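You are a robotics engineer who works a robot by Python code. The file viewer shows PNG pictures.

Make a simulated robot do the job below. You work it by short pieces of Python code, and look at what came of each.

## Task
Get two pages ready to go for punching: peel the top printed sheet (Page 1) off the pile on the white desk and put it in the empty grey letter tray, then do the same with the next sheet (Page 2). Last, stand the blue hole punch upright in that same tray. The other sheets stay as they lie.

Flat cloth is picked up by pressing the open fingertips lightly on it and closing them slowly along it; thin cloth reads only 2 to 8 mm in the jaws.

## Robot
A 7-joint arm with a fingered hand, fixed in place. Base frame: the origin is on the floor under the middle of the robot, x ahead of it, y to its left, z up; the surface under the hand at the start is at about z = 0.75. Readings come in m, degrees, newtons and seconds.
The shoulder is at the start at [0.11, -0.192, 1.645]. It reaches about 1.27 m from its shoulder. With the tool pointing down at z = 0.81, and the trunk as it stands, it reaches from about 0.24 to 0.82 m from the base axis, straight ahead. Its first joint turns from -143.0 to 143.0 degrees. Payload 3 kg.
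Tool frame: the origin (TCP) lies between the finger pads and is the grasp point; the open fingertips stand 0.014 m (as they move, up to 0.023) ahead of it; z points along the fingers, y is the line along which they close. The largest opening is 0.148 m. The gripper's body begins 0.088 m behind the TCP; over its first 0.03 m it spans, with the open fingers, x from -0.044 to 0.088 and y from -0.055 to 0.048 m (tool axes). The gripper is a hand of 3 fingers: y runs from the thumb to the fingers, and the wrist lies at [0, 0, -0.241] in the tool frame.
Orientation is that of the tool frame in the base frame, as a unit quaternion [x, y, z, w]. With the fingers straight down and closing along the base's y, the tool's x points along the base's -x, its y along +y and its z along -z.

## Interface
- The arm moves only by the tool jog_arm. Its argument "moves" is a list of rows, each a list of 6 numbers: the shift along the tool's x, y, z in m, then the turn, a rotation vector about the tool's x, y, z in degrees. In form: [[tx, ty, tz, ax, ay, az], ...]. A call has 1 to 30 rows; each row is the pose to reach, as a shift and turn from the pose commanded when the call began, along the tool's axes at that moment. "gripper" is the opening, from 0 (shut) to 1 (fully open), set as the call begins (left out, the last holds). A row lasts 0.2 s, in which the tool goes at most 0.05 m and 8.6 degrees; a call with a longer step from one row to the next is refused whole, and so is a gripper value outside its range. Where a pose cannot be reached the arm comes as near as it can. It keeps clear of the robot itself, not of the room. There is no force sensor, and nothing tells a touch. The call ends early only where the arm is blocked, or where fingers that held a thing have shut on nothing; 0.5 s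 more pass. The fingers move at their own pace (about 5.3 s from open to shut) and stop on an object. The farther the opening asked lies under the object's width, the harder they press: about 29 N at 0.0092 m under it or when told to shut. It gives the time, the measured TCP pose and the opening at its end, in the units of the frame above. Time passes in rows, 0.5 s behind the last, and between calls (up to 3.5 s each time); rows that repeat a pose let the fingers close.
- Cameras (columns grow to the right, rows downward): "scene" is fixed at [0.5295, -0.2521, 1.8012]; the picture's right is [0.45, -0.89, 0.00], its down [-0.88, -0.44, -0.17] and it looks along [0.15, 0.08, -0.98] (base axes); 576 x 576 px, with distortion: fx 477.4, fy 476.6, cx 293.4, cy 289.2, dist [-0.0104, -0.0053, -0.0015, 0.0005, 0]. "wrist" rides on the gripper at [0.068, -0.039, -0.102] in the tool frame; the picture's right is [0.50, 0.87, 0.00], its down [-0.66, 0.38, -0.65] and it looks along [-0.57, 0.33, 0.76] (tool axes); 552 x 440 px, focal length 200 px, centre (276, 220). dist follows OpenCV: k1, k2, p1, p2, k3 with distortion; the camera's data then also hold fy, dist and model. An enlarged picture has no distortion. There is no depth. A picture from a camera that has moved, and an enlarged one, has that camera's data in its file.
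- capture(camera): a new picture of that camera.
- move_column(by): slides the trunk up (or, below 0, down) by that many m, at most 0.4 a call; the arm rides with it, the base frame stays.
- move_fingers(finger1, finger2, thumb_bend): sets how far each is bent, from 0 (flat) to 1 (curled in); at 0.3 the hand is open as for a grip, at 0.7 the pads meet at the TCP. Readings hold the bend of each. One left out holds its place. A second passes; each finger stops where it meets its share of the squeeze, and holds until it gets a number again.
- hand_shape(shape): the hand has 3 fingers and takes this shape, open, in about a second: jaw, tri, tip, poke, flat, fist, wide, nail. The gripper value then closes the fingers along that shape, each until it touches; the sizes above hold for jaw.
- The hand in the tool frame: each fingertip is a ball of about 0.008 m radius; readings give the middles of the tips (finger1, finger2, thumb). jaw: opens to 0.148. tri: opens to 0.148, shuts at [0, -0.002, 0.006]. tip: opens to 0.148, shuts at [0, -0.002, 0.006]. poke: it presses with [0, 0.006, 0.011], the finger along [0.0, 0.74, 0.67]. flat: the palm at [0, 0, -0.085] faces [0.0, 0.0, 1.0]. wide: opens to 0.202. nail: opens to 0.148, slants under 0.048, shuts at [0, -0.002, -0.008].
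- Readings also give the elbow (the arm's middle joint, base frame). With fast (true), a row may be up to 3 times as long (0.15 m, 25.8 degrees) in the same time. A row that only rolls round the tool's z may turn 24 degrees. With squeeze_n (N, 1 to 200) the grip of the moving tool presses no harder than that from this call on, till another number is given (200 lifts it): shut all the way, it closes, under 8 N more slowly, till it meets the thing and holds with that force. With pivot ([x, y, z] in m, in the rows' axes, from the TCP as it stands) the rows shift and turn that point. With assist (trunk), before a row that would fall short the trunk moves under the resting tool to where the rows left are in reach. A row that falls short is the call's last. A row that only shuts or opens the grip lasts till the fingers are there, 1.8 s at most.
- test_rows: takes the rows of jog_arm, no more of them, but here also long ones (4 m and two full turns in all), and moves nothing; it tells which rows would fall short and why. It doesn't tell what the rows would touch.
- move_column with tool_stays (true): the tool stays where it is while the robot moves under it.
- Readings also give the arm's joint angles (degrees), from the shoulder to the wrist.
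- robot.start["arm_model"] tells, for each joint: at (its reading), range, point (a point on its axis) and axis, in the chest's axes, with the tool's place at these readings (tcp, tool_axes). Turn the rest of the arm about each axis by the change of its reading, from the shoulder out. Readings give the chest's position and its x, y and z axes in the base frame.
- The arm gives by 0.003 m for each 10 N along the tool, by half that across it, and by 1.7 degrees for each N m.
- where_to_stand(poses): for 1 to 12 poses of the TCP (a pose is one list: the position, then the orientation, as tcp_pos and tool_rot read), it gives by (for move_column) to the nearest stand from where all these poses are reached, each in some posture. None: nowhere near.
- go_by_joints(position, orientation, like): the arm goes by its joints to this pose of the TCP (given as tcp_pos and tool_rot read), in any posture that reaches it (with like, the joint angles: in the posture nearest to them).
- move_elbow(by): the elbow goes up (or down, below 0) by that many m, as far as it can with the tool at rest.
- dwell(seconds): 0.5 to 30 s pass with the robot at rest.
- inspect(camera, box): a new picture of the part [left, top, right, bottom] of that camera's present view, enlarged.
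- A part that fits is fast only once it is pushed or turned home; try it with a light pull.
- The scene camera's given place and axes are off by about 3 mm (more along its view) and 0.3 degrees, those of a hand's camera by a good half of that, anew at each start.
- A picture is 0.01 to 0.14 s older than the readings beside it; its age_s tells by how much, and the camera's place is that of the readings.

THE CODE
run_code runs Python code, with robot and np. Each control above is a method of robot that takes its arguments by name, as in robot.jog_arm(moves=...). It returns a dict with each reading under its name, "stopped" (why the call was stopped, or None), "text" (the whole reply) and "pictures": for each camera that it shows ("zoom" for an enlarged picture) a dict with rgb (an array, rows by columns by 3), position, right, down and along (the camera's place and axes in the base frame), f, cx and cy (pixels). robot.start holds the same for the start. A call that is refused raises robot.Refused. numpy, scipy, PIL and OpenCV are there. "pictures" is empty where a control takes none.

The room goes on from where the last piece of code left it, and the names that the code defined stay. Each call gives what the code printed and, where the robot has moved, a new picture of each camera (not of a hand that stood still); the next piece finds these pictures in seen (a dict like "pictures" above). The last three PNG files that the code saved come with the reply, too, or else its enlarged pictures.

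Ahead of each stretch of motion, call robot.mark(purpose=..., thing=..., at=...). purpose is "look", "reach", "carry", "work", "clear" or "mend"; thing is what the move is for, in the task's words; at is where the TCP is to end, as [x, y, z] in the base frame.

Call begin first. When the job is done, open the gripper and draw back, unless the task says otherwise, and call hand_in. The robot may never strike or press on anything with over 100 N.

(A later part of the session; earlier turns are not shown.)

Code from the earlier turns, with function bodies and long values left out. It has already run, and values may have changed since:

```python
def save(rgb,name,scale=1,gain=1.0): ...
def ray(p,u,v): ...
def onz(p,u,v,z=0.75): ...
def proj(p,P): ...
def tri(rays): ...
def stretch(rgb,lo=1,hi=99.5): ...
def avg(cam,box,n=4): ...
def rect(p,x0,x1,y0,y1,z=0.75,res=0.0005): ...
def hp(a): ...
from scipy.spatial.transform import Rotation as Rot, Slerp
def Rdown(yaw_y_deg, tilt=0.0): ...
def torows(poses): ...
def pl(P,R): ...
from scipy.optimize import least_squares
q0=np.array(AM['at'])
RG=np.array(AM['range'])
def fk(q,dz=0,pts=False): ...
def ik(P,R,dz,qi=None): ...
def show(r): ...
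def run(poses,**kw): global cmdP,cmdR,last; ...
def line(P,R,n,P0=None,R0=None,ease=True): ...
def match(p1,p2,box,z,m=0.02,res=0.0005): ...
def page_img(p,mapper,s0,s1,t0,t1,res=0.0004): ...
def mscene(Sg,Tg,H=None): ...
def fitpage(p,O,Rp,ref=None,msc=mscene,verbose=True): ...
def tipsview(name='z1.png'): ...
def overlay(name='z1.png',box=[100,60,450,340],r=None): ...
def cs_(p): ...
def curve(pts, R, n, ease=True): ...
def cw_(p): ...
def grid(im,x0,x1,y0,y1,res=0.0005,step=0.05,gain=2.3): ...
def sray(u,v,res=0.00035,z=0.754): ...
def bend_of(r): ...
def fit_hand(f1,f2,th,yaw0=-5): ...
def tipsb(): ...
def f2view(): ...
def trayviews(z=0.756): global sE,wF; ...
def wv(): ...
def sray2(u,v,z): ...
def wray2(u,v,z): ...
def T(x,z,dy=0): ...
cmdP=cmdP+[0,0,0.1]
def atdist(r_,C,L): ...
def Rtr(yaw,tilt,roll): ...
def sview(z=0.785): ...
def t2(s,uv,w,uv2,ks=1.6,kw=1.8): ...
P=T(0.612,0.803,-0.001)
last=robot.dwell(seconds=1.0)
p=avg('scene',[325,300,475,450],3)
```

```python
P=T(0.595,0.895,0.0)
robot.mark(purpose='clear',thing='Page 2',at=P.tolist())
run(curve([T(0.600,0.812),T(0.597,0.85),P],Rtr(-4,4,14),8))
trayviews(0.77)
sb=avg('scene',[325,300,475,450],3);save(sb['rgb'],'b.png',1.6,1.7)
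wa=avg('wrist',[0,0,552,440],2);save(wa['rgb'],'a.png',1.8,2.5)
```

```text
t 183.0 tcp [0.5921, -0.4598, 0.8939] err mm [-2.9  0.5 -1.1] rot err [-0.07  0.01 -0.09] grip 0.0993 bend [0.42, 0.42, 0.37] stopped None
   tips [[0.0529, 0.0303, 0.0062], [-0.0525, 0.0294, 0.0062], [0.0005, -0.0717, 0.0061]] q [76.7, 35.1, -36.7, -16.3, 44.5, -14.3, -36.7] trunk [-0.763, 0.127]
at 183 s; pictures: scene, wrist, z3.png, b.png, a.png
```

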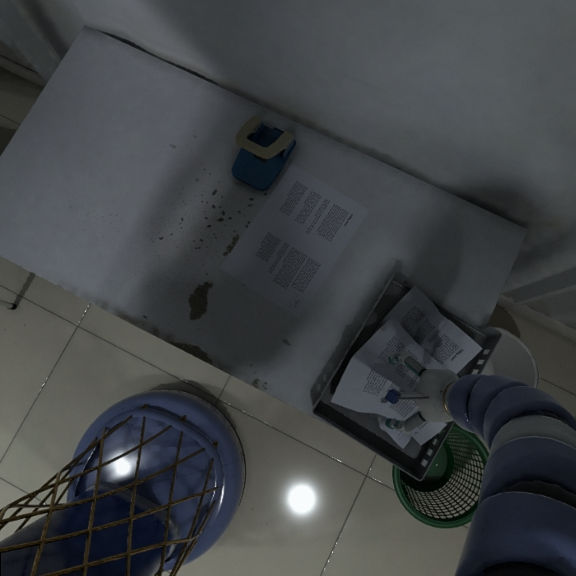

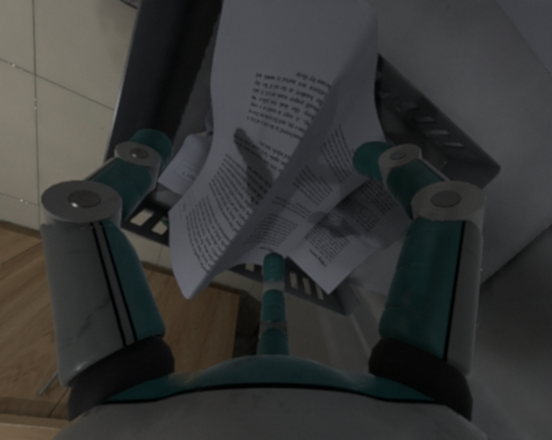

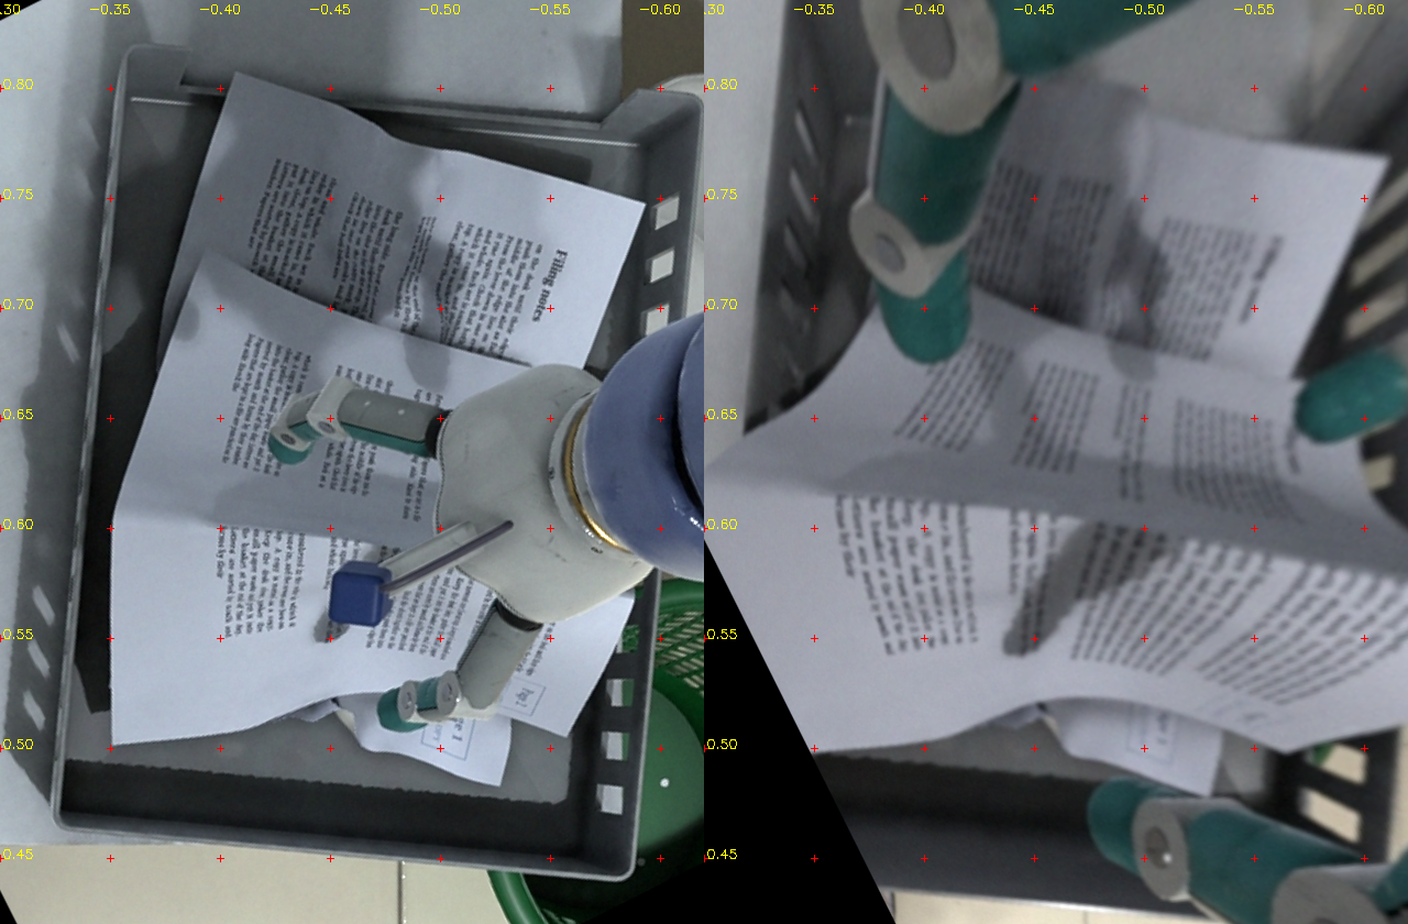

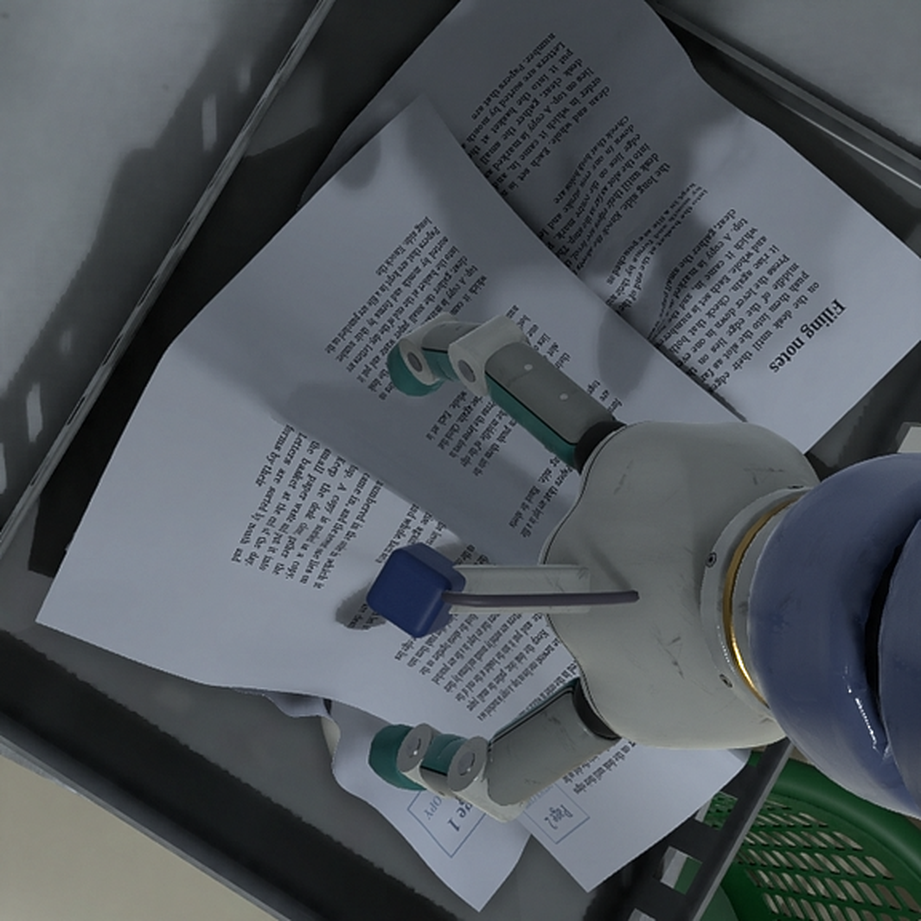

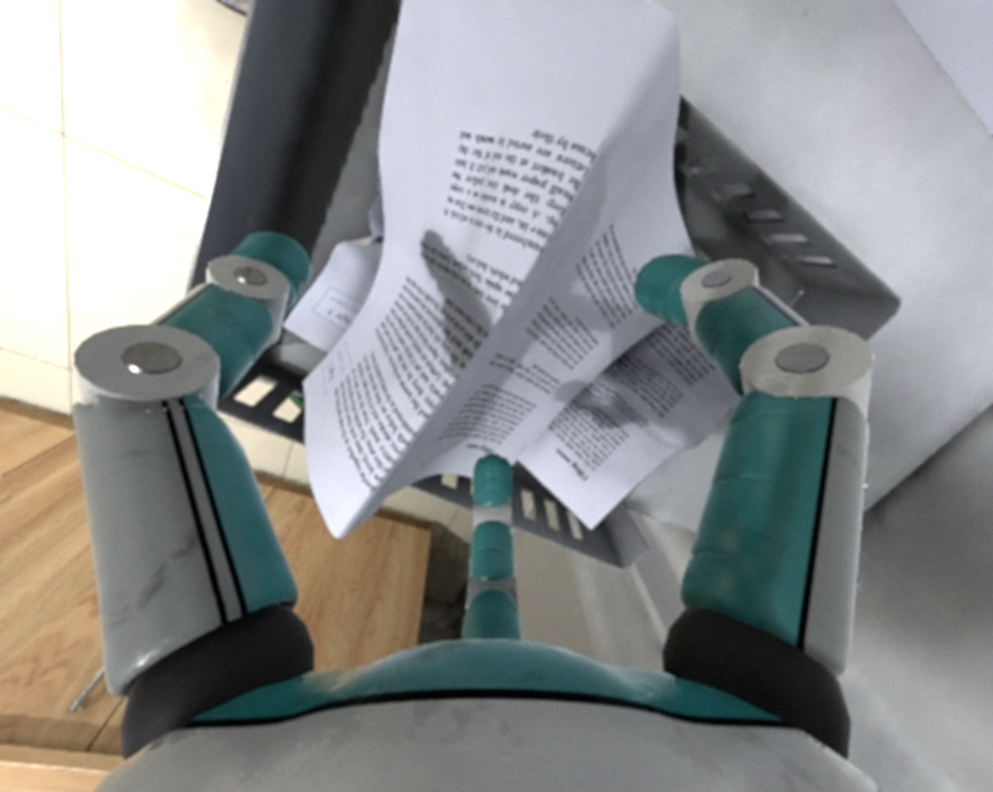

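```python
print('L end',t2(sb,(165,350),wa,(672,15)))
print('forms',t2(sb,(290,422),wa,(597,150)))
print('R end',t2(sb,(749,755),wa,(338,538)))
print('NR',t2(sb,(588,891),wa,(304,384)))
print('P1 NR',t2(sb,(479,911),wa,(284,324)))
print('numbered',t2(sb,(382,480),wa,(548,248)))
print('long',t2(sb,(428,218),wa,(655,270)))
print(tipsb())
wb=avg('wrist',[160,100,400,320],4);save(wb['rgb'],'a.png',1.8,2.8)
```

```text
L end (array([ 0.597, -0.343,  0.863]), array([0.0001, 0.0001]))
forms (array([ 0.593, -0.385,  0.878]), array([0.0007, 0.0007]))
R end (array([ 0.563, -0.545,  0.904]), array([0.0012, 0.0012]))
NR (array([ 0.506, -0.55 ,  0.795]), array([0.0004, 0.0004]))
P1 NR (array([ 0.483, -0.523,  0.781]), array([0.0006, 0.0006]))
numbered (array([ 0.589, -0.416,  0.89 ]), array([0., 0.]))
long (array([ 0.68 , -0.405,  0.788]), array([0.008, 0.008]))
[[ 0.6263 -0.4092  0.8986]
 [ 0.6167 -0.511   0.8732]
 [ 0.5205 -0.4529  0.893 ]]
at 183 s; pictures: a.png
```

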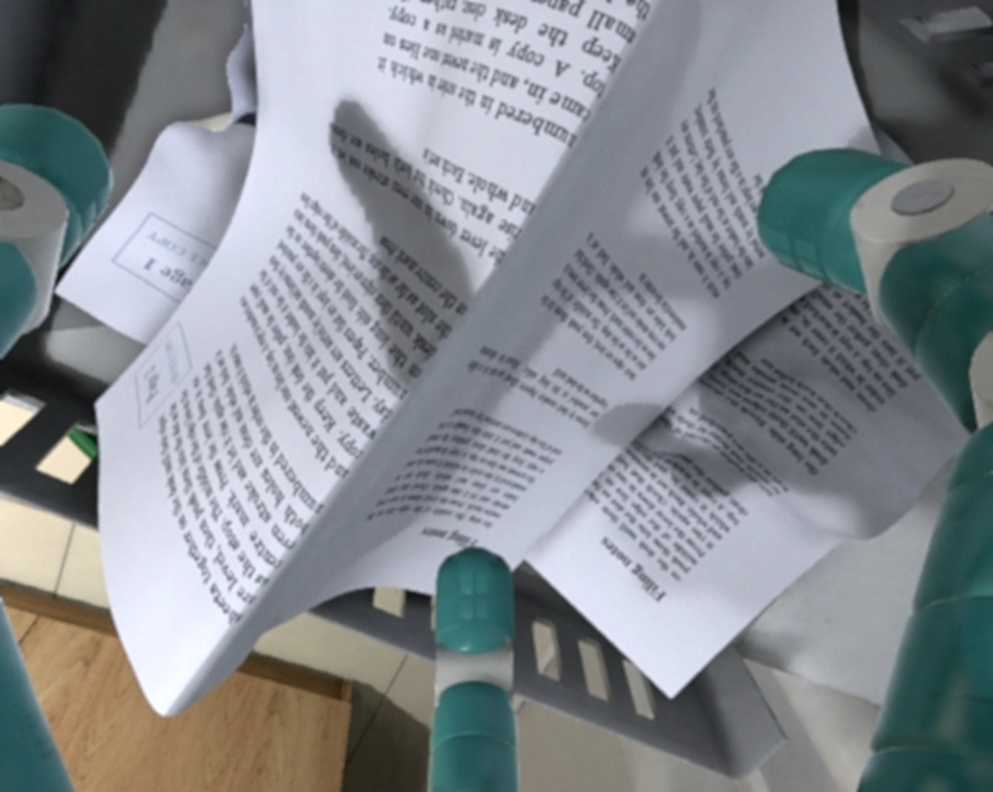

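```python
def crestP(x,y,z,yaw): 
    a=np.radians(yaw);return np.array([x-0.03*np.cos(a),y-0.03*np.sin(a),z])
A=crestP(0.586,-0.455,0.925,-10.5);B=crestP(0.590,-0.457,0.872,-9)
robot.mark(purpose='work',thing='Page 2 (press the fold flat in the tray)',at=B.tolist())
p1=curve([cmdP+[0,0,0.04],A+[0.01,0,0.02],A],Rdown(-10.5),7)
p2=line(B,Rdown(-9),8,P0=A,R0=Rdown(-10.5))
print(robot.test_rows(moves=torows(p1+p2))['text'])
run(p1+p2)
def look3():
    global sb,wa
    trayviews(0.77)
    sb=avg('scene',[325,300,475,450],3);save(sb['rgb'],'b.png',1.6,1.7)
    wa=avg('wrist',[0,0,552,440],2);save(wa['rgb'],'a.png',1.8,2.5)
look3()
```

```text
would fall short: row 1, 2, 3, 4, 5, 6, 7, 8, 9, 10, 11, 12, 13, 14, 15 (row 1: joint 3, 4 at its end (1 is at the shoulder); short by 0.008 m and 1.0 degrees; another posture of the arm reaches the last pose; with assist the robot looks for a place from which the rows are in reach)
fingertips at the last pose, as now bent (base frame): [[0.597, -0.405, 0.866], [0.58, -0.508, 0.866], [0.488, -0.44, 0.866]]
t 184.3 tcp [0.5944, -0.4611, 0.897] err mm [34.  -8.8 25. ] rot err [ 4.59 13.74 -4.56] grip 0.0993 bend [0.42, 0.42, 0.37] stopped None
   tips [[0.0529, 0.0303, 0.0062], [-0.0525, 0.0294, 0.0062], [0.0005, -0.0717, 0.0061]] q [75.8, 35.4, -36.5, -16.5, 46.0, -14.3, -37.8] trunk [-0.763, 0.127]
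at 184 s; pictures: scene, wrist, z3.png, b.png, a.png
```

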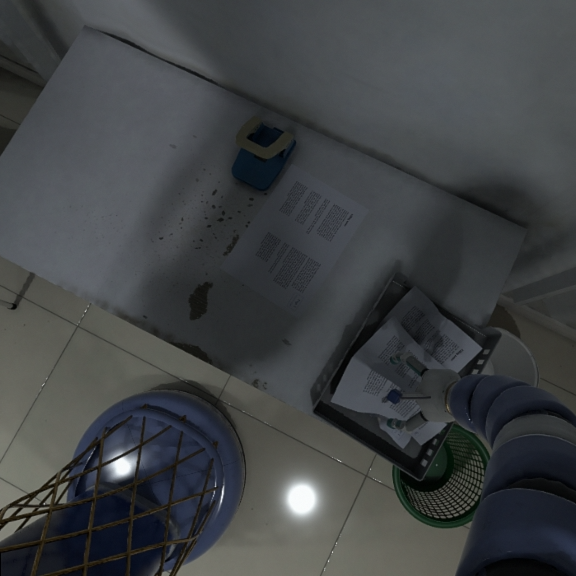

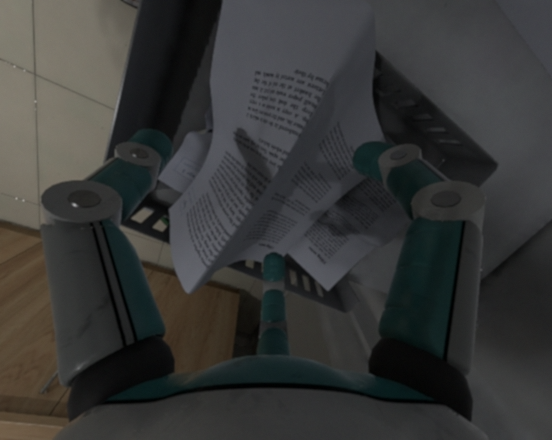

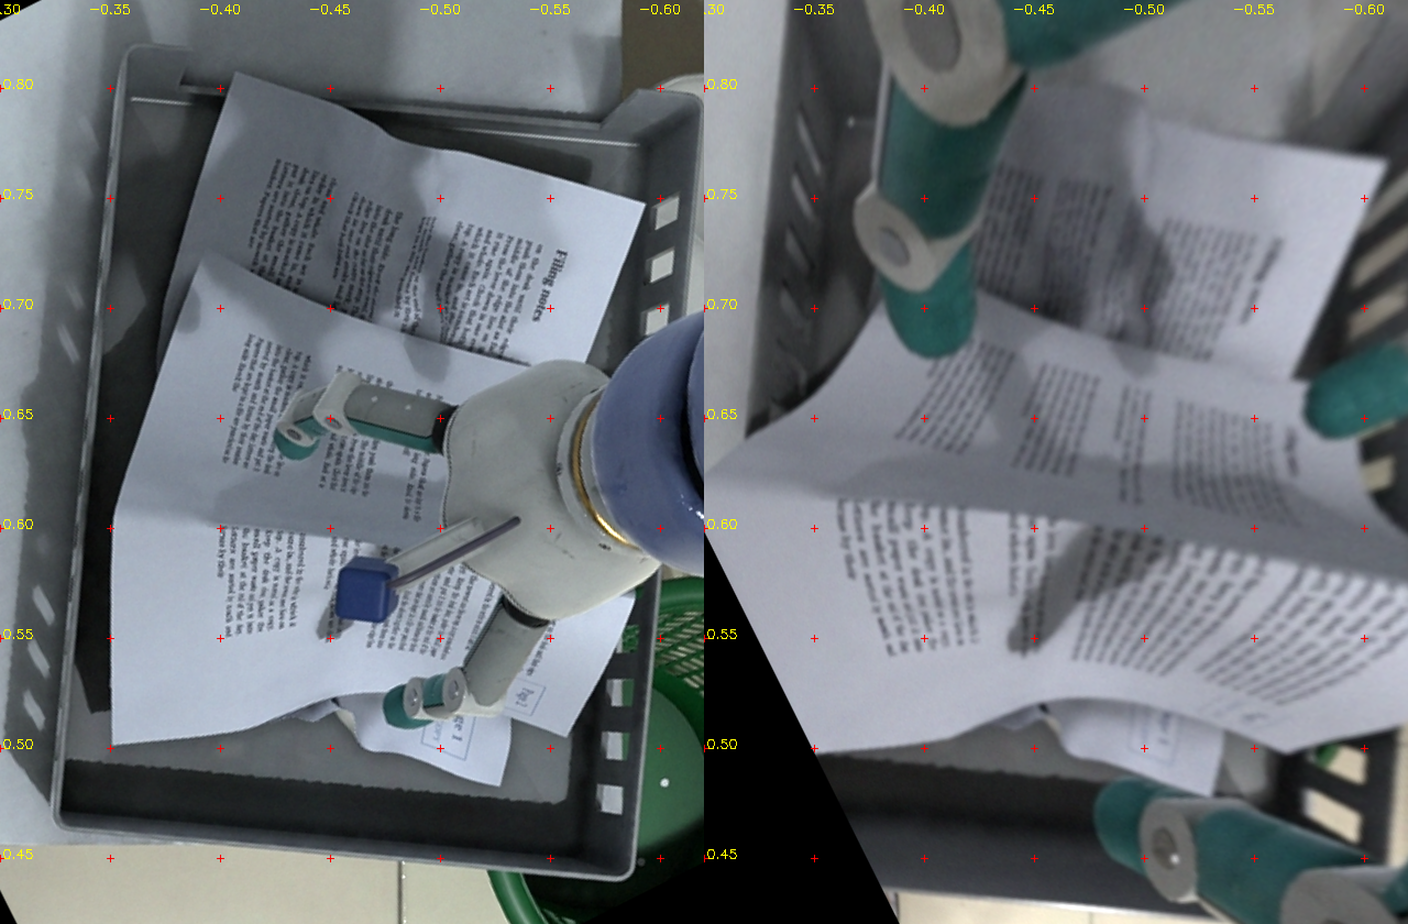

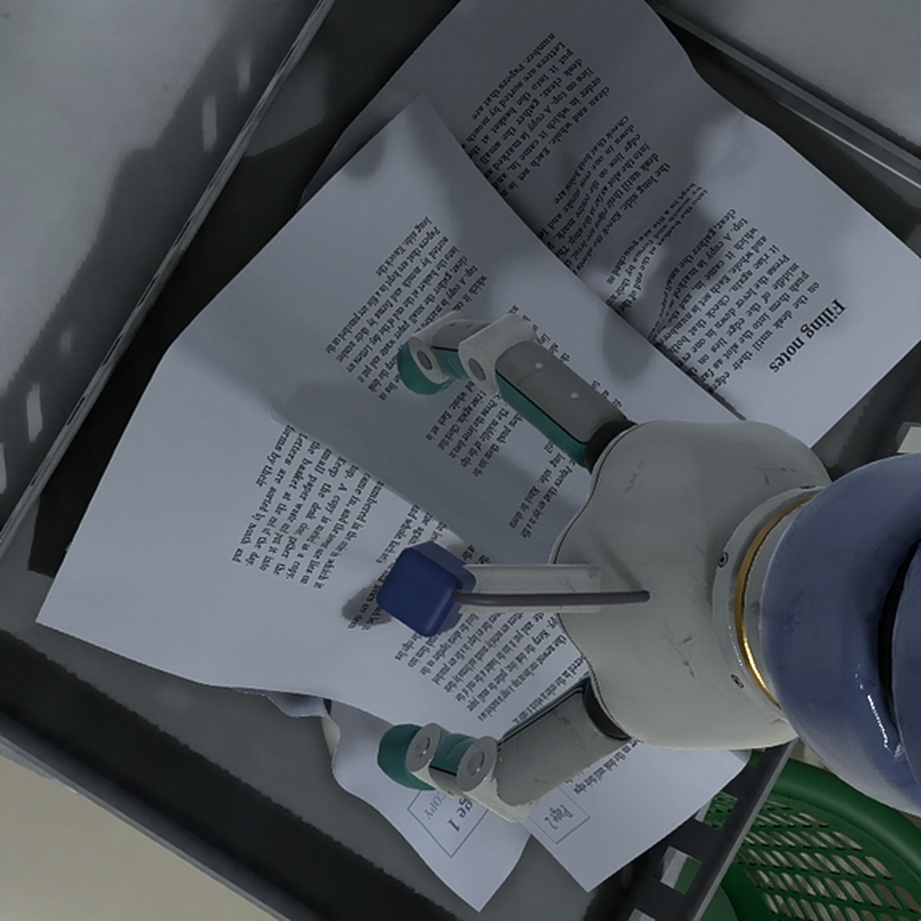

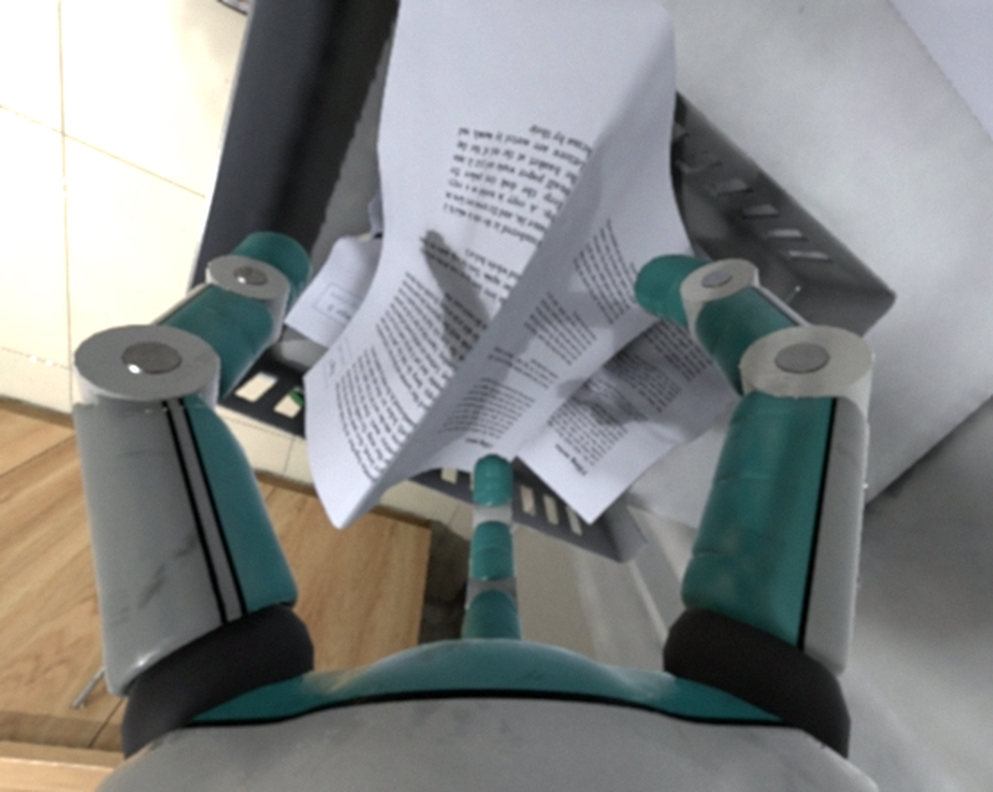

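```python
print(RG,q0)
print(robot.start['arm_model'])
print(robot.test_rows(moves=[[0,0,0,0,0,0]])['text']);print(tipsb())
qn=np.array(last['joint angles'])
for dz in (0,0.05,0.09):
    for P in (A,A+[0,0,0.05],B,crestP(0.6,-0.465,0.77,-5)):
        q,e=ik(P,Rdown(-10),dz,None);print(dz,P.round(3),q.round(1),round(e,2))
print(last['text'])
```

```text
[[-141.  141.]
 [ -24.   37.]
 [ -36.   36.]
 [ -17.   37.]
 [-164.  164.]
 [ -39.   39.]
 [-172.  172.]] [  5.68  15.18 -27.96  12.74 -37.56 -35.96 -62.4 ]
{'at': [5.68, 15.18, -27.96, 12.74, -37.56, -35.96, -62.4], 'range': [[-141.0, 141.0], [-24.0, 37.0], [-36.0, 36.0], [-17.0, 37.0], [-164.0, 164.0], [-39.0, 39.0], [-172.0, 172.0]], 'point': [[0.1071, -0.1914, 0.0853], [0.1683, -0.1975, -0.145], [0.2785, -0.171, -0.2497], [0.4889, 0.0507, -0.2917], [0.5559, 0.0857, -0.2672], [0.7217, 0.1721, -0.3352], [0.7218, 0.1721, -0.3952]], 'axis': [[0.0017, -0.0004, -1.0], [-0.2967, -2.9853, 0.0007], [-1.3915, 0.138, -1.43], [2.1354, -2.4653, -2.3157], [0.8431, 0.4405, 0.3085], [1.3881, -2.6595, 0.0036], [0.0018, -0.0004, -1.0]], 'slides': [False, False, False, False, False, False, False], 'tcp': [0.7221, 0.172, -0.5759], 'tool_axes': [[-1.0, 0.0006, -0.0018], [0.0006, 1.0, -0.0004], [0.0018, -0.0004, -1.0]]}
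every row is in reach
fingertips at the last pose, as now bent (base frame): [[0.628, -0.41, 0.903], [0.619, -0.511, 0.878], [0.522, -0.453, 0.897]]
[[ 0.6286 -0.4105  0.9016]
 [ 0.619  -0.5124  0.8763]
 [ 0.5228 -0.4542  0.8962]]
0 [ 0.557 -0.45   0.925] [ 51.3   5.4 -31.4  28.7 -71.8 -38.7 -65.7] 0.0
0 [ 0.557 -0.45   0.975] [ 60.9  28.1 -22.5 -13.3  -7.4 -11.1   0.1] 0.0
0 [ 0.56  -0.452  0.872] [ 54.3   3.9 -29.8  27.  -64.3 -36.8 -60.9] 0.0
0 [ 0.57  -0.462  0.77 ] [ 60.9   2.8 -25.6  22.1 -51.1 -32.5 -49.7] 0.0
0.05 [ 0.557 -0.45   0.925] [ 53.8   3.9 -30.   27.4 -65.1 -36.9 -61.9] 0.0
0.05 [ 0.557 -0.45   0.975] [ 51.3   5.4 -31.4  28.7 -71.8 -38.7 -65.7] 0.0
0.05 [ 0.56  -0.452  0.872] [ 57.1   2.8 -28.1  25.3 -58.1 -34.9 -56.7] 0.0
0.05 [ 0.57  -0.462  0.77 ] [ 63.2   3.  -23.1  19.1 -45.6 -29.9 -43.5] 0.0
0.09 [ 0.557 -0.45   0.925] [ 56.1   2.9 -28.6  26.1 -60.1 -35.4 -58.6] 0.0
0.09 [ 0.557 -0.45   0.975] [ 53.3   4.2 -30.3  27.7 -66.4 -37.3 -62.7] 0.0
0.09 [ 0.56  -0.452  0.872] [ 59.4   2.3 -26.5  23.6 -53.5 -33.2 -53. ] 0.0
0.09 [ 0.57  -0.462  0.77 ] [ 64.6   4.  -20.9  15.6 -41.3 -27.1 -36.4] 0.0
time_s: 184.3
tcp_pos: [0.5944, -0.4611, 0.897]
tool_rot: [0.728, 0.674, 0.065, -0.108]
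grip_width: 0.0993
shape: fingers
bend: [0.42, 0.42, 0.37]
fingertips: [[0.0529, 0.0303, 0.0062], [-0.0525, 0.0294, 0.0062], [0.0005, -0.0717, 0.0061]]
joint angles: [75.8, 35.4, -36.5, -16.5, 46.0, -14.3, -37.8]
elbow: [0.5027, -0.4788, 1.4107]
out of reach, approached as far as the arm can: row 1 (row 1: joint 3, 4 at its end (1 is at the shoulder); short by 0.007 m and 1.0 degrees)
joints allow a turn about the tool's z of: [210.0, -130.0]
trunk travel left (down, up): [-0.763, 0.127]
chest position: [0.0021, -0.0036, 1.5601]
chest axes: [[1.0, -0.0001, -0.0015], [0.0001, 1.0, 0.0026], [0.0015, -0.0026, 1.0]]
at 184 s; pictures: scene, wrist
```

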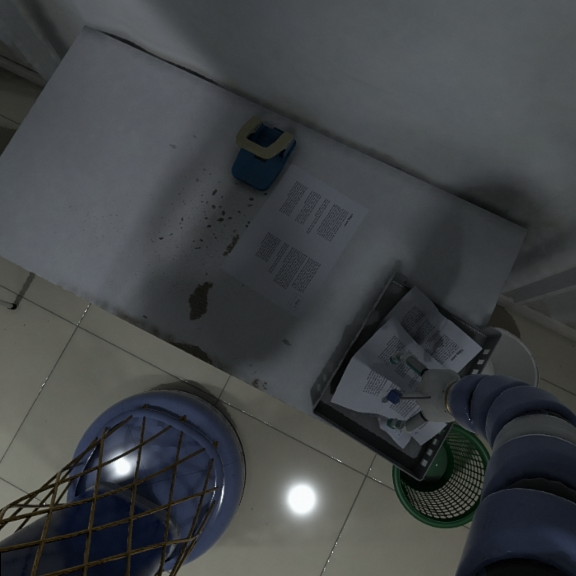

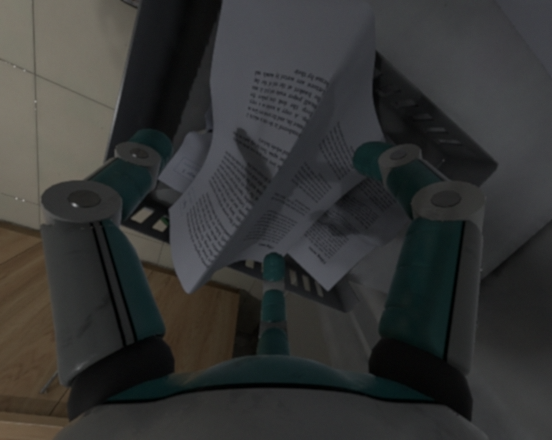

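```python
cmdP=np.array(last['tcp_pos'])+[0,0.001,0.0013];cmdR=Rot.from_quat(last['tool_rot'])
A0=crestP(0.590,-0.455,0.945,-10.5)
qa,e=ik(A0,Rdown(-10.5),0,np.array([55,26,-18,-12,-10,-12,0.]));print(qa.round(1),e)
for t in np.linspace(0,1,9):
    p,r=fk(qn+(qa-qn)*t,0);print(round(t,2),(p+r.apply(last['fingertips'])).round(3).tolist())
q=qa
for P,R in [(B,Rdown(-9)),(crestP(0.6,-0.465,0.82,-5),Rdown(-5)),(crestP(0.6,-0.465,0.77,-5),Rdown(-5))]:
    q,e=ik(P,R,0,q);print(q.round(1),round(e,2))
```

```text
[ 58.9  26.6 -21.1 -12.7 -12.7 -10.9   4.1] 0.000522159125861466
0.0 [[0.545, -0.239, 1.087], [0.535, -0.341, 1.062], [0.439, -0.283, 1.081]]
0.12 [[0.551, -0.256, 1.077], [0.541, -0.359, 1.054], [0.445, -0.3, 1.072]]
0.25 [[0.559, -0.275, 1.064], [0.548, -0.378, 1.044], [0.453, -0.317, 1.06]]
0.38 [[0.567, -0.295, 1.049], [0.555, -0.398, 1.032], [0.46, -0.336, 1.046]]
0.5 [[0.575, -0.315, 1.031], [0.562, -0.419, 1.017], [0.468, -0.356, 1.028]]
0.62 [[0.583, -0.337, 1.01], [0.568, -0.441, 1.0], [0.475, -0.375, 1.009]]
0.75 [[0.59, -0.359, 0.988], [0.573, -0.463, 0.981], [0.481, -0.396, 0.987]]
0.88 [[0.596, -0.381, 0.964], [0.577, -0.485, 0.96], [0.486, -0.416, 0.964]]
1.0 [[0.6, -0.403, 0.939], [0.58, -0.507, 0.939], [0.49, -0.436, 0.939]]
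[ 51.   23.6 -14.3 -11.2 -18.3 -10.    1.4] 0.0
[ 10.7  20.4  17.1  -6.2  23.  -14.5 -53.6] 0.0
[ 13.9  18.3  14.2  -4.1  22.9 -14.8 -49.6] 0.0
at 184 s; pictures: none, as the robot has not moved
```

```python
robot.mark(purpose='mend',thing='arm posture (joints at their ends)',at=cmdP.tolist())
last=robot.move_elbow(by=-0.08);show(last);print(last['elbow'])
p1=curve([cmdP+[0,0,0.04],A+[0.01,0,0.02],A],Rdown(-10.5),7)
p2=line(B,Rdown(-9),8,P0=A,R0=Rdown(-10.5))
print(robot.test_rows(moves=torows(p1+p2))['text'])
```

```text
t 184.7 tcp [0.5942, -0.4607, 0.8968] err mm [-0.2 -0.6 -1.5] rot err [0. 0. 0.] grip 0.0993 bend [0.42, 0.42, 0.37] stopped None
   tips [[0.0529, 0.0303, 0.0062], [-0.0525, 0.0294, 0.0062], [0.0005, -0.0717, 0.0061]] q [75.8, 35.4, -36.5, -16.5, 45.9, -14.3, -37.8] trunk [-0.763, 0.127]
[0.5014, -0.4753, 1.411]
would fall short: row 1, 2, 3, 4, 5, 6, 7, 8, 9, 10, 11, 12, 13, 14, 15 (row 1: joint 3, 4 at its end (1 is at the shoulder); short by 0.01 m and 1.0 degrees; another posture of the arm reaches the last pose; with assist the robot looks for a place from which the rows are in reach)
fingertips at the last pose, as now bent (base frame): [[0.598, -0.406, 0.866], [0.581, -0.508, 0.866], [0.489, -0.441, 0.866]]
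at 185 s; pictures: scene, wrist
```

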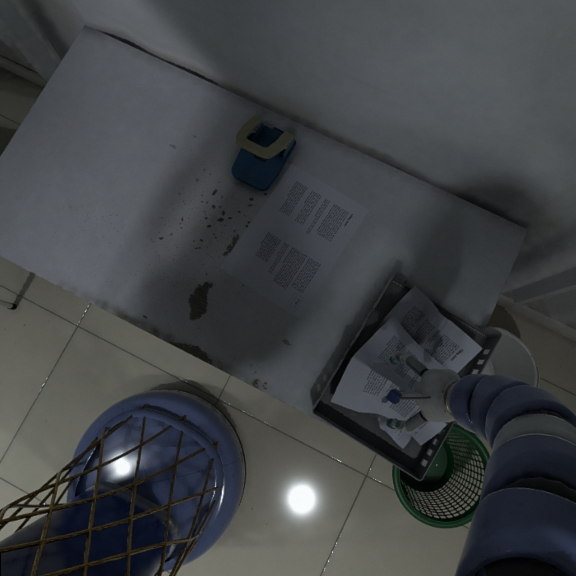

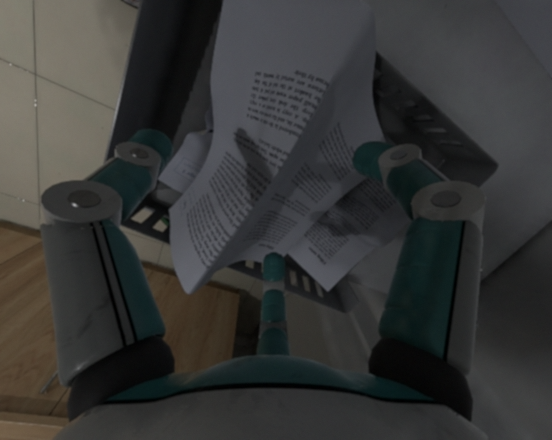

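```python
am=robot.start['arm_model'];SH=np.array(am['point'][0]);CH=np.array([0.0021,-0.0036,1.56]);CR=np.array(last['chest axes']).T
seq=[(0,[0,0,-1])]+[(1,[0,-1,0])]*3+[(2,[-1,0,0])]*2+[(3,[0,-1,0])]*4+[(4,[0,0,-1])]+[(5,[0,-1,0])]*3+[(6,[0,0,-1])]
def rm(ax,a):
    c,s=np.cos(a),np.sin(a);x,y,z=ax;K=np.array([[0,-z,y],[z,0,-x],[-y,x,0.]]);return np.eye(3)+s*K+(1-c)*K@K
def chain(q,L):
    l0,a,b,c,d,e,f,g,h=L
    ls=[l0,a,a,b,c,d,e,e,e,f/2,f/2,g,g,h/2,h/2]
    p=SH.copy();R=np.eye(3);pts=[];axs=[]
    for (j,ax),l in zip(seq,ls):
        pts.append(p);axs.append(R@np.array(ax));R=R@rm(ax,np.radians(q[j]));p=p+R@np.array([0,0,-l])
    return p,R,np.array(pts),np.array(axs)
L0=np.array([0.15,0.07,0.07,0.07,0.07,0.07,0.15,0.05,0.2])
p,R,pts,axs=chain(q0,L0);J=np.array([j for j,_ in seq])
for j in range(7): print(axs[J==j].sum(0).round(3),am['axis'][j])
RT=R.T@np.array(am['tool_axes']).T;print(RT.round(3))
data=[([63.1,21.7,-20,-0.8,-9.9,-32.3,-13.1],[0.6038,-0.4676,0.8472]),([74.7,23.4,-26.4,-5.1,-6.4,-24.4,-13.4],[0.6304,-0.4648,0.8271]),([83.0,24.7,-30.4,-9.1,-2.5,-18.0,-16.1],[0.611,-0.4619,0.8033]),([75.8,35.4,-36.5,-16.5,46,-14.3,-37.8],[0.5944,-0.4611,0.897])]
def res(L):
    p,R,pts,axs=chain(q0,L);r=list(p-am['tcp'])
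    for j in range(1,7):
        a=np.array(am['axis'][j]);a/=np.linalg.norm(a);r+=list(np.cross(pts[J==j].mean(0)-am['point'][j],a))
    for q,t in data: r+=list(CH+CR@chain(q,L)[0]-t)
    return np.r_[np.array(r)*1000,(L-L0)*3]
s=least_squares(res,L0);LL=s.x;print(LL.round(4),s.fun.round(1))
```

```text
[ 0.  0. -1.] [0.0017, -0.0004, -1.0]
[-0.297 -2.985  0.   ] [-0.2967, -2.9853, 0.0007]
[-1.394  0.139 -1.427] [-1.3915, 0.138, -1.43]
[ 2.131 -2.464 -2.32 ] [2.1354, -2.4653, -2.3157]
[0.844 0.44  0.307] [0.8431, 0.4405, 0.3085]
[ 1.388 -2.66   0.   ] [1.3881, -2.6595, 0.0036]
[ 0.  0. -1.] [0.0018, -0.0004, -1.0]
[[-0.     1.    -0.   ]
 [ 1.     0.    -0.002]
 [-0.002 -0.    -1.   ]]
[ 0.1357  0.0636  0.094   0.0925 -0.0268  0.1565  0.0386  0.0557  0.2408] [ -2.9  11.6 -16.5  35.2  -3.5  39.7  10.2  -9.8 -10.9  34.9 -38.5  73.2
  27.6 -45.5 -10.6  17.2   9.   36.4 -11.5  -2.8  -0.   -0.1  -7.    0.1
   2.6 -11.3   2.9   8.7 -15.    0.7  34.5  -2.9   1.3  -0.   -0.    0.1
   0.1  -0.3   0.3  -0.3   0.    0.1]
at 185 s; pictures: none, as the robot has not moved
```

```python
L0=np.array([0.084,0.08,0.08,0.08,0.08,0.08,0.16,0.06,0.24])
def res(L):
    p,R,pts,axs=chain(q0,L);r=list(p-am['tcp'])
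    for j in range(1,7):
        a=np.array(am['axis'][j]);a/=np.linalg.norm(a);r+=list(np.cross(pts[J==j][-1]-am['point'][j],a))
    for q,t in data: r+=list(CH+CR@chain(q,L)[0]-t)
    return np.r_[np.array(r)*1000,(L-L0)*30]
s=least_squares(res,L0);LL=s.x;print(LL.round(4),s.fun.round(1))
RT=np.array([[0,1,0],[1,0,0],[0,0,-1.]])
def fk(q,dz):
    p,R,pts,axs=chain(q,LL);return CH+[0,0,dz]+CR@p,Rot.from_matrix(CR@R@RT)
def body(q,dz): return CH+[0,0,dz]+chain(q,LL)[2]@CR.T
print(fk(qn,0)[0],fk(qn,0)[1].as_quat())
for dz in (0,0.05,0.1):
    for P in (A+[0,0,0.07],A,B,crestP(0.6,-0.465,0.77,-5)):
        q,e=ik(P,Rdown(-10),dz,None);q2,e2=ik(P,Rdown(-10),dz,qn);print(dz,P.round(3),q.round(1),round(e,2),'|',q2.round(1),round(e2,2))
```

```text
[0.0843 0.08   0.0793 0.0794 0.0799 0.0795 0.1501 0.0788 0.2402] [ 0.5  1.2  1.1 -0.3  0.   0.1  0.  -0.1 -0.  -0.6 -0.7  0.2  0.4 -0.6
 -0.4  0.5  0.3 -1.2 -1.1  0.7 -0.  -3.   0.3 -0.9 -0.6 -0.9  1.2 -0.8
 -1.2  0.1 -0.2  0.7 -0.5  0.   0.  -0.  -0.  -0.  -0.  -0.3  0.6  0. ]
[ 0.5942 -0.4604  0.8965] [ 0.7278  0.6741  0.0665 -0.107 ]
0 [ 0.557 -0.45   0.995] [ 41.1   6.1 -32.7  29.1 -76.1 -39.  -58.1] 0.0 | [ 72.1  37.  -36.  -14.   32.  -21.8 -14.6] 74.22
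0 [ 0.557 -0.45   0.925] [ 44.1   4.2 -29.2  27.7 -64.2 -37.5 -53. ] 0.0 | [ 68.7  36.5 -36.  -17.   35.6 -15.9 -18.6] 49.92
0 [ 0.56  -0.452  0.872] [ 48.4   3.3 -27.3  25.6 -57.1 -35.6 -49.1] 0.0 | [ 71.   34.2 -36.  -17.   27.6 -12.6 -14. ] 33.69
0 [ 0.57  -0.462  0.77 ] [ 56.7   3.3 -22.9  20.5 -45.1 -31.4 -40.9] 0.0 | [ 77.3  28.5 -34.  -16.2 -10.8  -7.9  10.5] 0.0
0.05 [ 0.557 -0.45   0.995] [ 42.7   4.7 -29.8  28.2 -66.8 -38.2 -54.4] 0.0 | [ 68.3  37.  -36.  -17.   37.  -16.6 -19.3] 55.28
0.05 [ 0.557 -0.45   0.925] [ 47.7   3.2 -27.5  26.  -57.9 -35.8 -49.7] 0.0 | [ 70.9  34.2 -36.  -17.   28.1 -12.9 -14.3] 36.63
0.05 [ 0.56  -0.452  0.872] [ 52.    2.8 -25.4  23.7 -51.5 -33.7 -45.7] 0.0 | [ 74.   31.8 -36.  -17.   15.1  -9.6  -5.8] 17.86
0.05 [ 0.57  -0.462  0.77 ] [ 58.9   3.8 -20.4  17.8 -39.9 -29.  -36.7] 0.0 | [ 80.6  23.8 -30.1 -13.3 -32.4 -10.4  16.7] 0.0
0.1 [ 0.557 -0.45   0.995] [ 46.2   3.6 -28.2  26.7 -60.3 -36.5 -51.1] 0.0 | [ 69.9  35.2 -36.  -17.   31.5 -14.1 -16.2] 42.21
0.1 [ 0.557 -0.45   0.925] [ 51.4   2.6 -25.6  24.1 -52.1 -33.8 -46.4] 0.0 | [ 73.8  31.9 -36.  -17.   16.1  -9.9  -6.5] 20.95
0.1 [ 0.56  -0.452  0.872] [ 55.4   2.6 -23.3  21.4 -46.3 -31.6 -42.2] 0.0 | [ 77.5  29.1 -35.6 -17.   -7.4  -7.1  10.5] 0.0
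0.1 [ 0.57  -0.462  0.77 ] [ 59.4   5.1 -17.5  14.7 -34.3 -26.3 -31.7] 0.0 | [ 79.6  19.9 -25.6 -10.3 -41.7 -12.1  13.2] 0.0
at 185 s; pictures: none, as the robot has not moved
```

```python
def ikq1(P,R,dz,qi,q1):
    def f(q):
        p,r=fk(q,dz);return np.r_[(p-P)*1000,np.degrees((r*R.inv()).as_rotvec())*3,(q[0]-q1)*1.0]
    s=least_squares(f,np.clip(qi,RG[:,0]+.01,RG[:,1]-.01),bounds=(RG[:,0],RG[:,1]));return s.x,np.linalg.norm(s.fun[:6])
dz=0.08
A1=A+[0,0,0.04]
for q1 in (20,30,40,50,60,70,80):
    qa,e=ikq1(A1,Rdown(-10.5),dz,np.array([46.2,3.6,-28.2,26.7,-60.3,-36.5,-51.1]),q1)
    pp=[fk(qn+(qa-qn)*t,dz) for t in np.linspace(0,1,21)]
    tp=np.array([p+r.apply(last['fingertips']) for p,r in pp]);P_=np.array([p for p,r in pp])
    bd=np.array([body(qn+(qa-qn)*t,dz) for t in np.linspace(0,1,21)])
    print(q1,qa.round(0),round(e,1),'tipmin z',tp[:,:,2].min().round(3),'mid',P_[10].round(3),'q',P_[5].round(3),P_[15].round(3),'body ymin',bd[:,:,1].min().round(2),'xmax',bd[:,:,0].max().round(2))
print(body(qn,0).round(2))
```

```text
20 [ 36.   4. -18.  28. -43. -39. -42.] 7.6 tipmin z 0.956 mid [ 0.911 -0.245  1.093] q [ 0.818 -0.254  1.051] [ 0.832 -0.357  1.029] body ymin -0.53 xmax 0.88
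30 [ 38.   4. -19.  28. -44. -39. -44.] 3.8 tipmin z 0.956 mid [ 0.91  -0.247  1.095] q [ 0.814 -0.255  1.05 ] [ 0.833 -0.36   1.035] body ymin -0.53 xmax 0.87
40 [ 40.   4. -20.  28. -46. -39. -45.] 0.0 tipmin z 0.956 mid [ 0.907 -0.249  1.096] q [ 0.81  -0.257  1.048] [ 0.835 -0.364  1.04 ] body ymin -0.53 xmax 0.87
50 [ 50.   3. -31.  26. -64. -35. -51.] 0.0 tipmin z 0.956 mid [ 0.916 -0.225  1.112] q [ 0.795 -0.249  1.032] [ 0.867 -0.36   1.086] body ymin -0.53 xmax 0.88
60 [ 57.   2. -36.  24. -73. -33. -53.] 1.1 tipmin z 0.954 mid [ 0.914 -0.214  1.114] q [ 0.782 -0.246  1.019] [ 0.878 -0.362  1.107] body ymin -0.53 xmax 0.88
70 [ 59.   2. -36.  24. -73. -33. -52.] 4.5 tipmin z 0.954 mid [ 0.908 -0.221  1.108] q [ 0.777 -0.25   1.017] [ 0.873 -0.366  1.102] body ymin -0.53 xmax 0.87
80 [ 60.   2. -36.  23. -72. -33. -52.] 8.1 tipmin z 0.954 mid [ 0.901 -0.227  1.101] q [ 0.772 -0.254  1.014] [ 0.868 -0.37   1.096] body ymin -0.53 xmax 0.87
[[ 0.11 -0.2   1.64]
 [ 0.11 -0.2   1.56]
 [ 0.12 -0.24  1.49]
 [ 0.14 -0.31  1.47]
 [ 0.16 -0.39  1.49]
 [ 0.22 -0.43  1.51]
 [ 0.3  -0.44  1.51]
 [ 0.38 -0.45  1.5 ]
 [ 0.44 -0.46  1.46]
 [ 0.5  -0.48  1.41]
 [ 0.54 -0.5   1.34]
 [ 0.57 -0.52  1.28]
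 [ 0.59 -0.53  1.21]
 [ 0.61 -0.52  1.13]
 [ 0.6  -0.49  1.01]]
at 185 s; pictures: none, as the robot has not moved
```

```python
def tipP(mid,R): return np.array(mid)-R.apply([0,0.03,0.006])
for dz in (0.06,0.09,0.12):
  for tilt in (12,18):
    q=qn
    for mid,yaw in [((0.586,-0.455,0.93),-10.5),((0.590,-0.457,0.866),-9),((0.6,-0.465,0.765),-5)]:
        R=Rdown(yaw,tilt);q,e=ik(tipP(mid,R),R,dz,q);print(dz,tilt,mid,q.round(1),round(e,2))
```

```text
0.06 12 (0.586, -0.455, 0.93) [ 68.   34.9 -36.  -17.   25.6 -14.6  -8.8] 8.4
0.06 12 (0.59, -0.457, 0.866) [ 71.7  30.2 -33.2 -15.    1.9 -14.1   2.1] 0.0
0.06 12 (0.6, -0.465, 0.765) [ 70.5  21.7 -24.4  -8.7 -27.8 -17.9   1.9] 0.0
0.06 18 (0.586, -0.455, 0.93) [ 66.6  34.1 -34.1 -16.1  19.  -16.6  -4.9] 0.0
0.06 18 (0.59, -0.457, 0.866) [ 70.6  28.3 -30.5 -12.3  -5.7 -18.7   3.9] 0.0
0.06 18 (0.6, -0.465, 0.765) [ 62.1  21.1 -20.2  -6.3 -25.  -21.4  -2.3] 0.0
0.09 12 (0.586, -0.455, 0.93) [ 69.3  33.5 -35.9 -17.   19.9 -13.   -5.3] 0.0
0.09 12 (0.59, -0.457, 0.866) [ 73.3  27.6 -31.2 -13.4  -9.7 -15.1   6.3] 0.0
0.09 12 (0.6, -0.465, 0.765) [ 67.2  19.8 -21.3  -6.6 -30.4 -18.6  -1. ] 0.0
0.09 18 (0.586, -0.455, 0.93) [ 69.6  31.4 -33.  -14.3   6.9 -17.5   1. ] 0.0
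0.09 18 (0.59, -0.457, 0.866) [ 70.2  26.  -28.2 -10.9 -13.4 -19.5   5. ] 0.0
0.09 18 (0.6, -0.465, 0.765) [ 55.   19.6 -15.7  -4.4 -24.2 -21.7  -6. ] 0.0
0.12 12 (0.586, -0.455, 0.93) [ 71.2  30.9 -33.7 -15.6   5.6 -13.5   1.9] 0.0
0.12 12 (0.59, -0.457, 0.866) [ 73.6  25.1 -28.9 -11.9 -18.7 -16.1   7.8] 0.0
0.12 12 (0.6, -0.465, 0.765) [ 61.1  18.  -17.3  -4.2 -29.6 -19.2  -5.6] 0.0
0.12 18 (0.586, -0.455, 0.93) [ 70.8  28.8 -31.1 -12.8  -3.2 -18.3   4.5] 0.0
0.12 18 (0.59, -0.457, 0.866) [ 68.8  23.9 -25.6  -9.5 -19.4 -20.1   4.8] 0.0
0.12 18 (0.6, -0.465, 0.765) [ 38.   18.8  -6.4  -2.9 -15.1 -21.2 -12.5] 0.0
at 185 s; pictures: none, as the robot has not moved
```

```python
def safe(poses,**kw):
    t=robot.test_rows(moves=torows(poses))['text']
    if not t.startswith('every row'): print('NOT RUN:',t);return None
    return run(poses,**kw)
RA=Rdown(-10.5,13);RB=Rdown(-9,13)
A=tipP((0.586,-0.455,0.92),RA);B=tipP((0.590,-0.457,0.866),RB)
robot.mark(purpose='work',thing='Page 2 (press the fold flat in the tray)',at=B.tolist())
last=robot.move_column(by=0.11);cmdP=cmdP+[0,0,0.11];DZ=0.11;show(last)
p1=curve([A+[0,0,0.05],A],RA,6)
p2=line(B,RB,8,P0=A,R0=RA)
if safe(p1+p2): print(tipsb())
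look3()
```

```text
t 186.7 tcp [0.5943, -0.4608, 1.0069] err mm [-0.1 -0.7 -1.4] rot err [0.04 0.1  0.41] grip 0.0993 bend [0.42, 0.42, 0.37] stopped None
   tips [[0.0529, 0.0303, 0.0062], [-0.0525, 0.0294, 0.0062], [0.0005, -0.0717, 0.0061]] q [75.5, 35.5, -36.4, -16.7, 46.5, -14.3, -37.8] trunk [-0.873, 0.017]
NOT RUN: would fall short: row 2 (row 2: joint 3, 4 at its end (1 is at the shoulder); short by 0.016 m and 3.0 degrees; another posture of the arm reaches the last pose; with assist the robot looks for a place from which the rows are in reach)
fingertips at the last pose, as now bent (base frame): [[0.598, -0.407, 0.865], [0.581, -0.51, 0.865], [0.491, -0.442, 0.888]]
at 187 s; pictures: scene, wrist, z3.png, b.png, a.png
```

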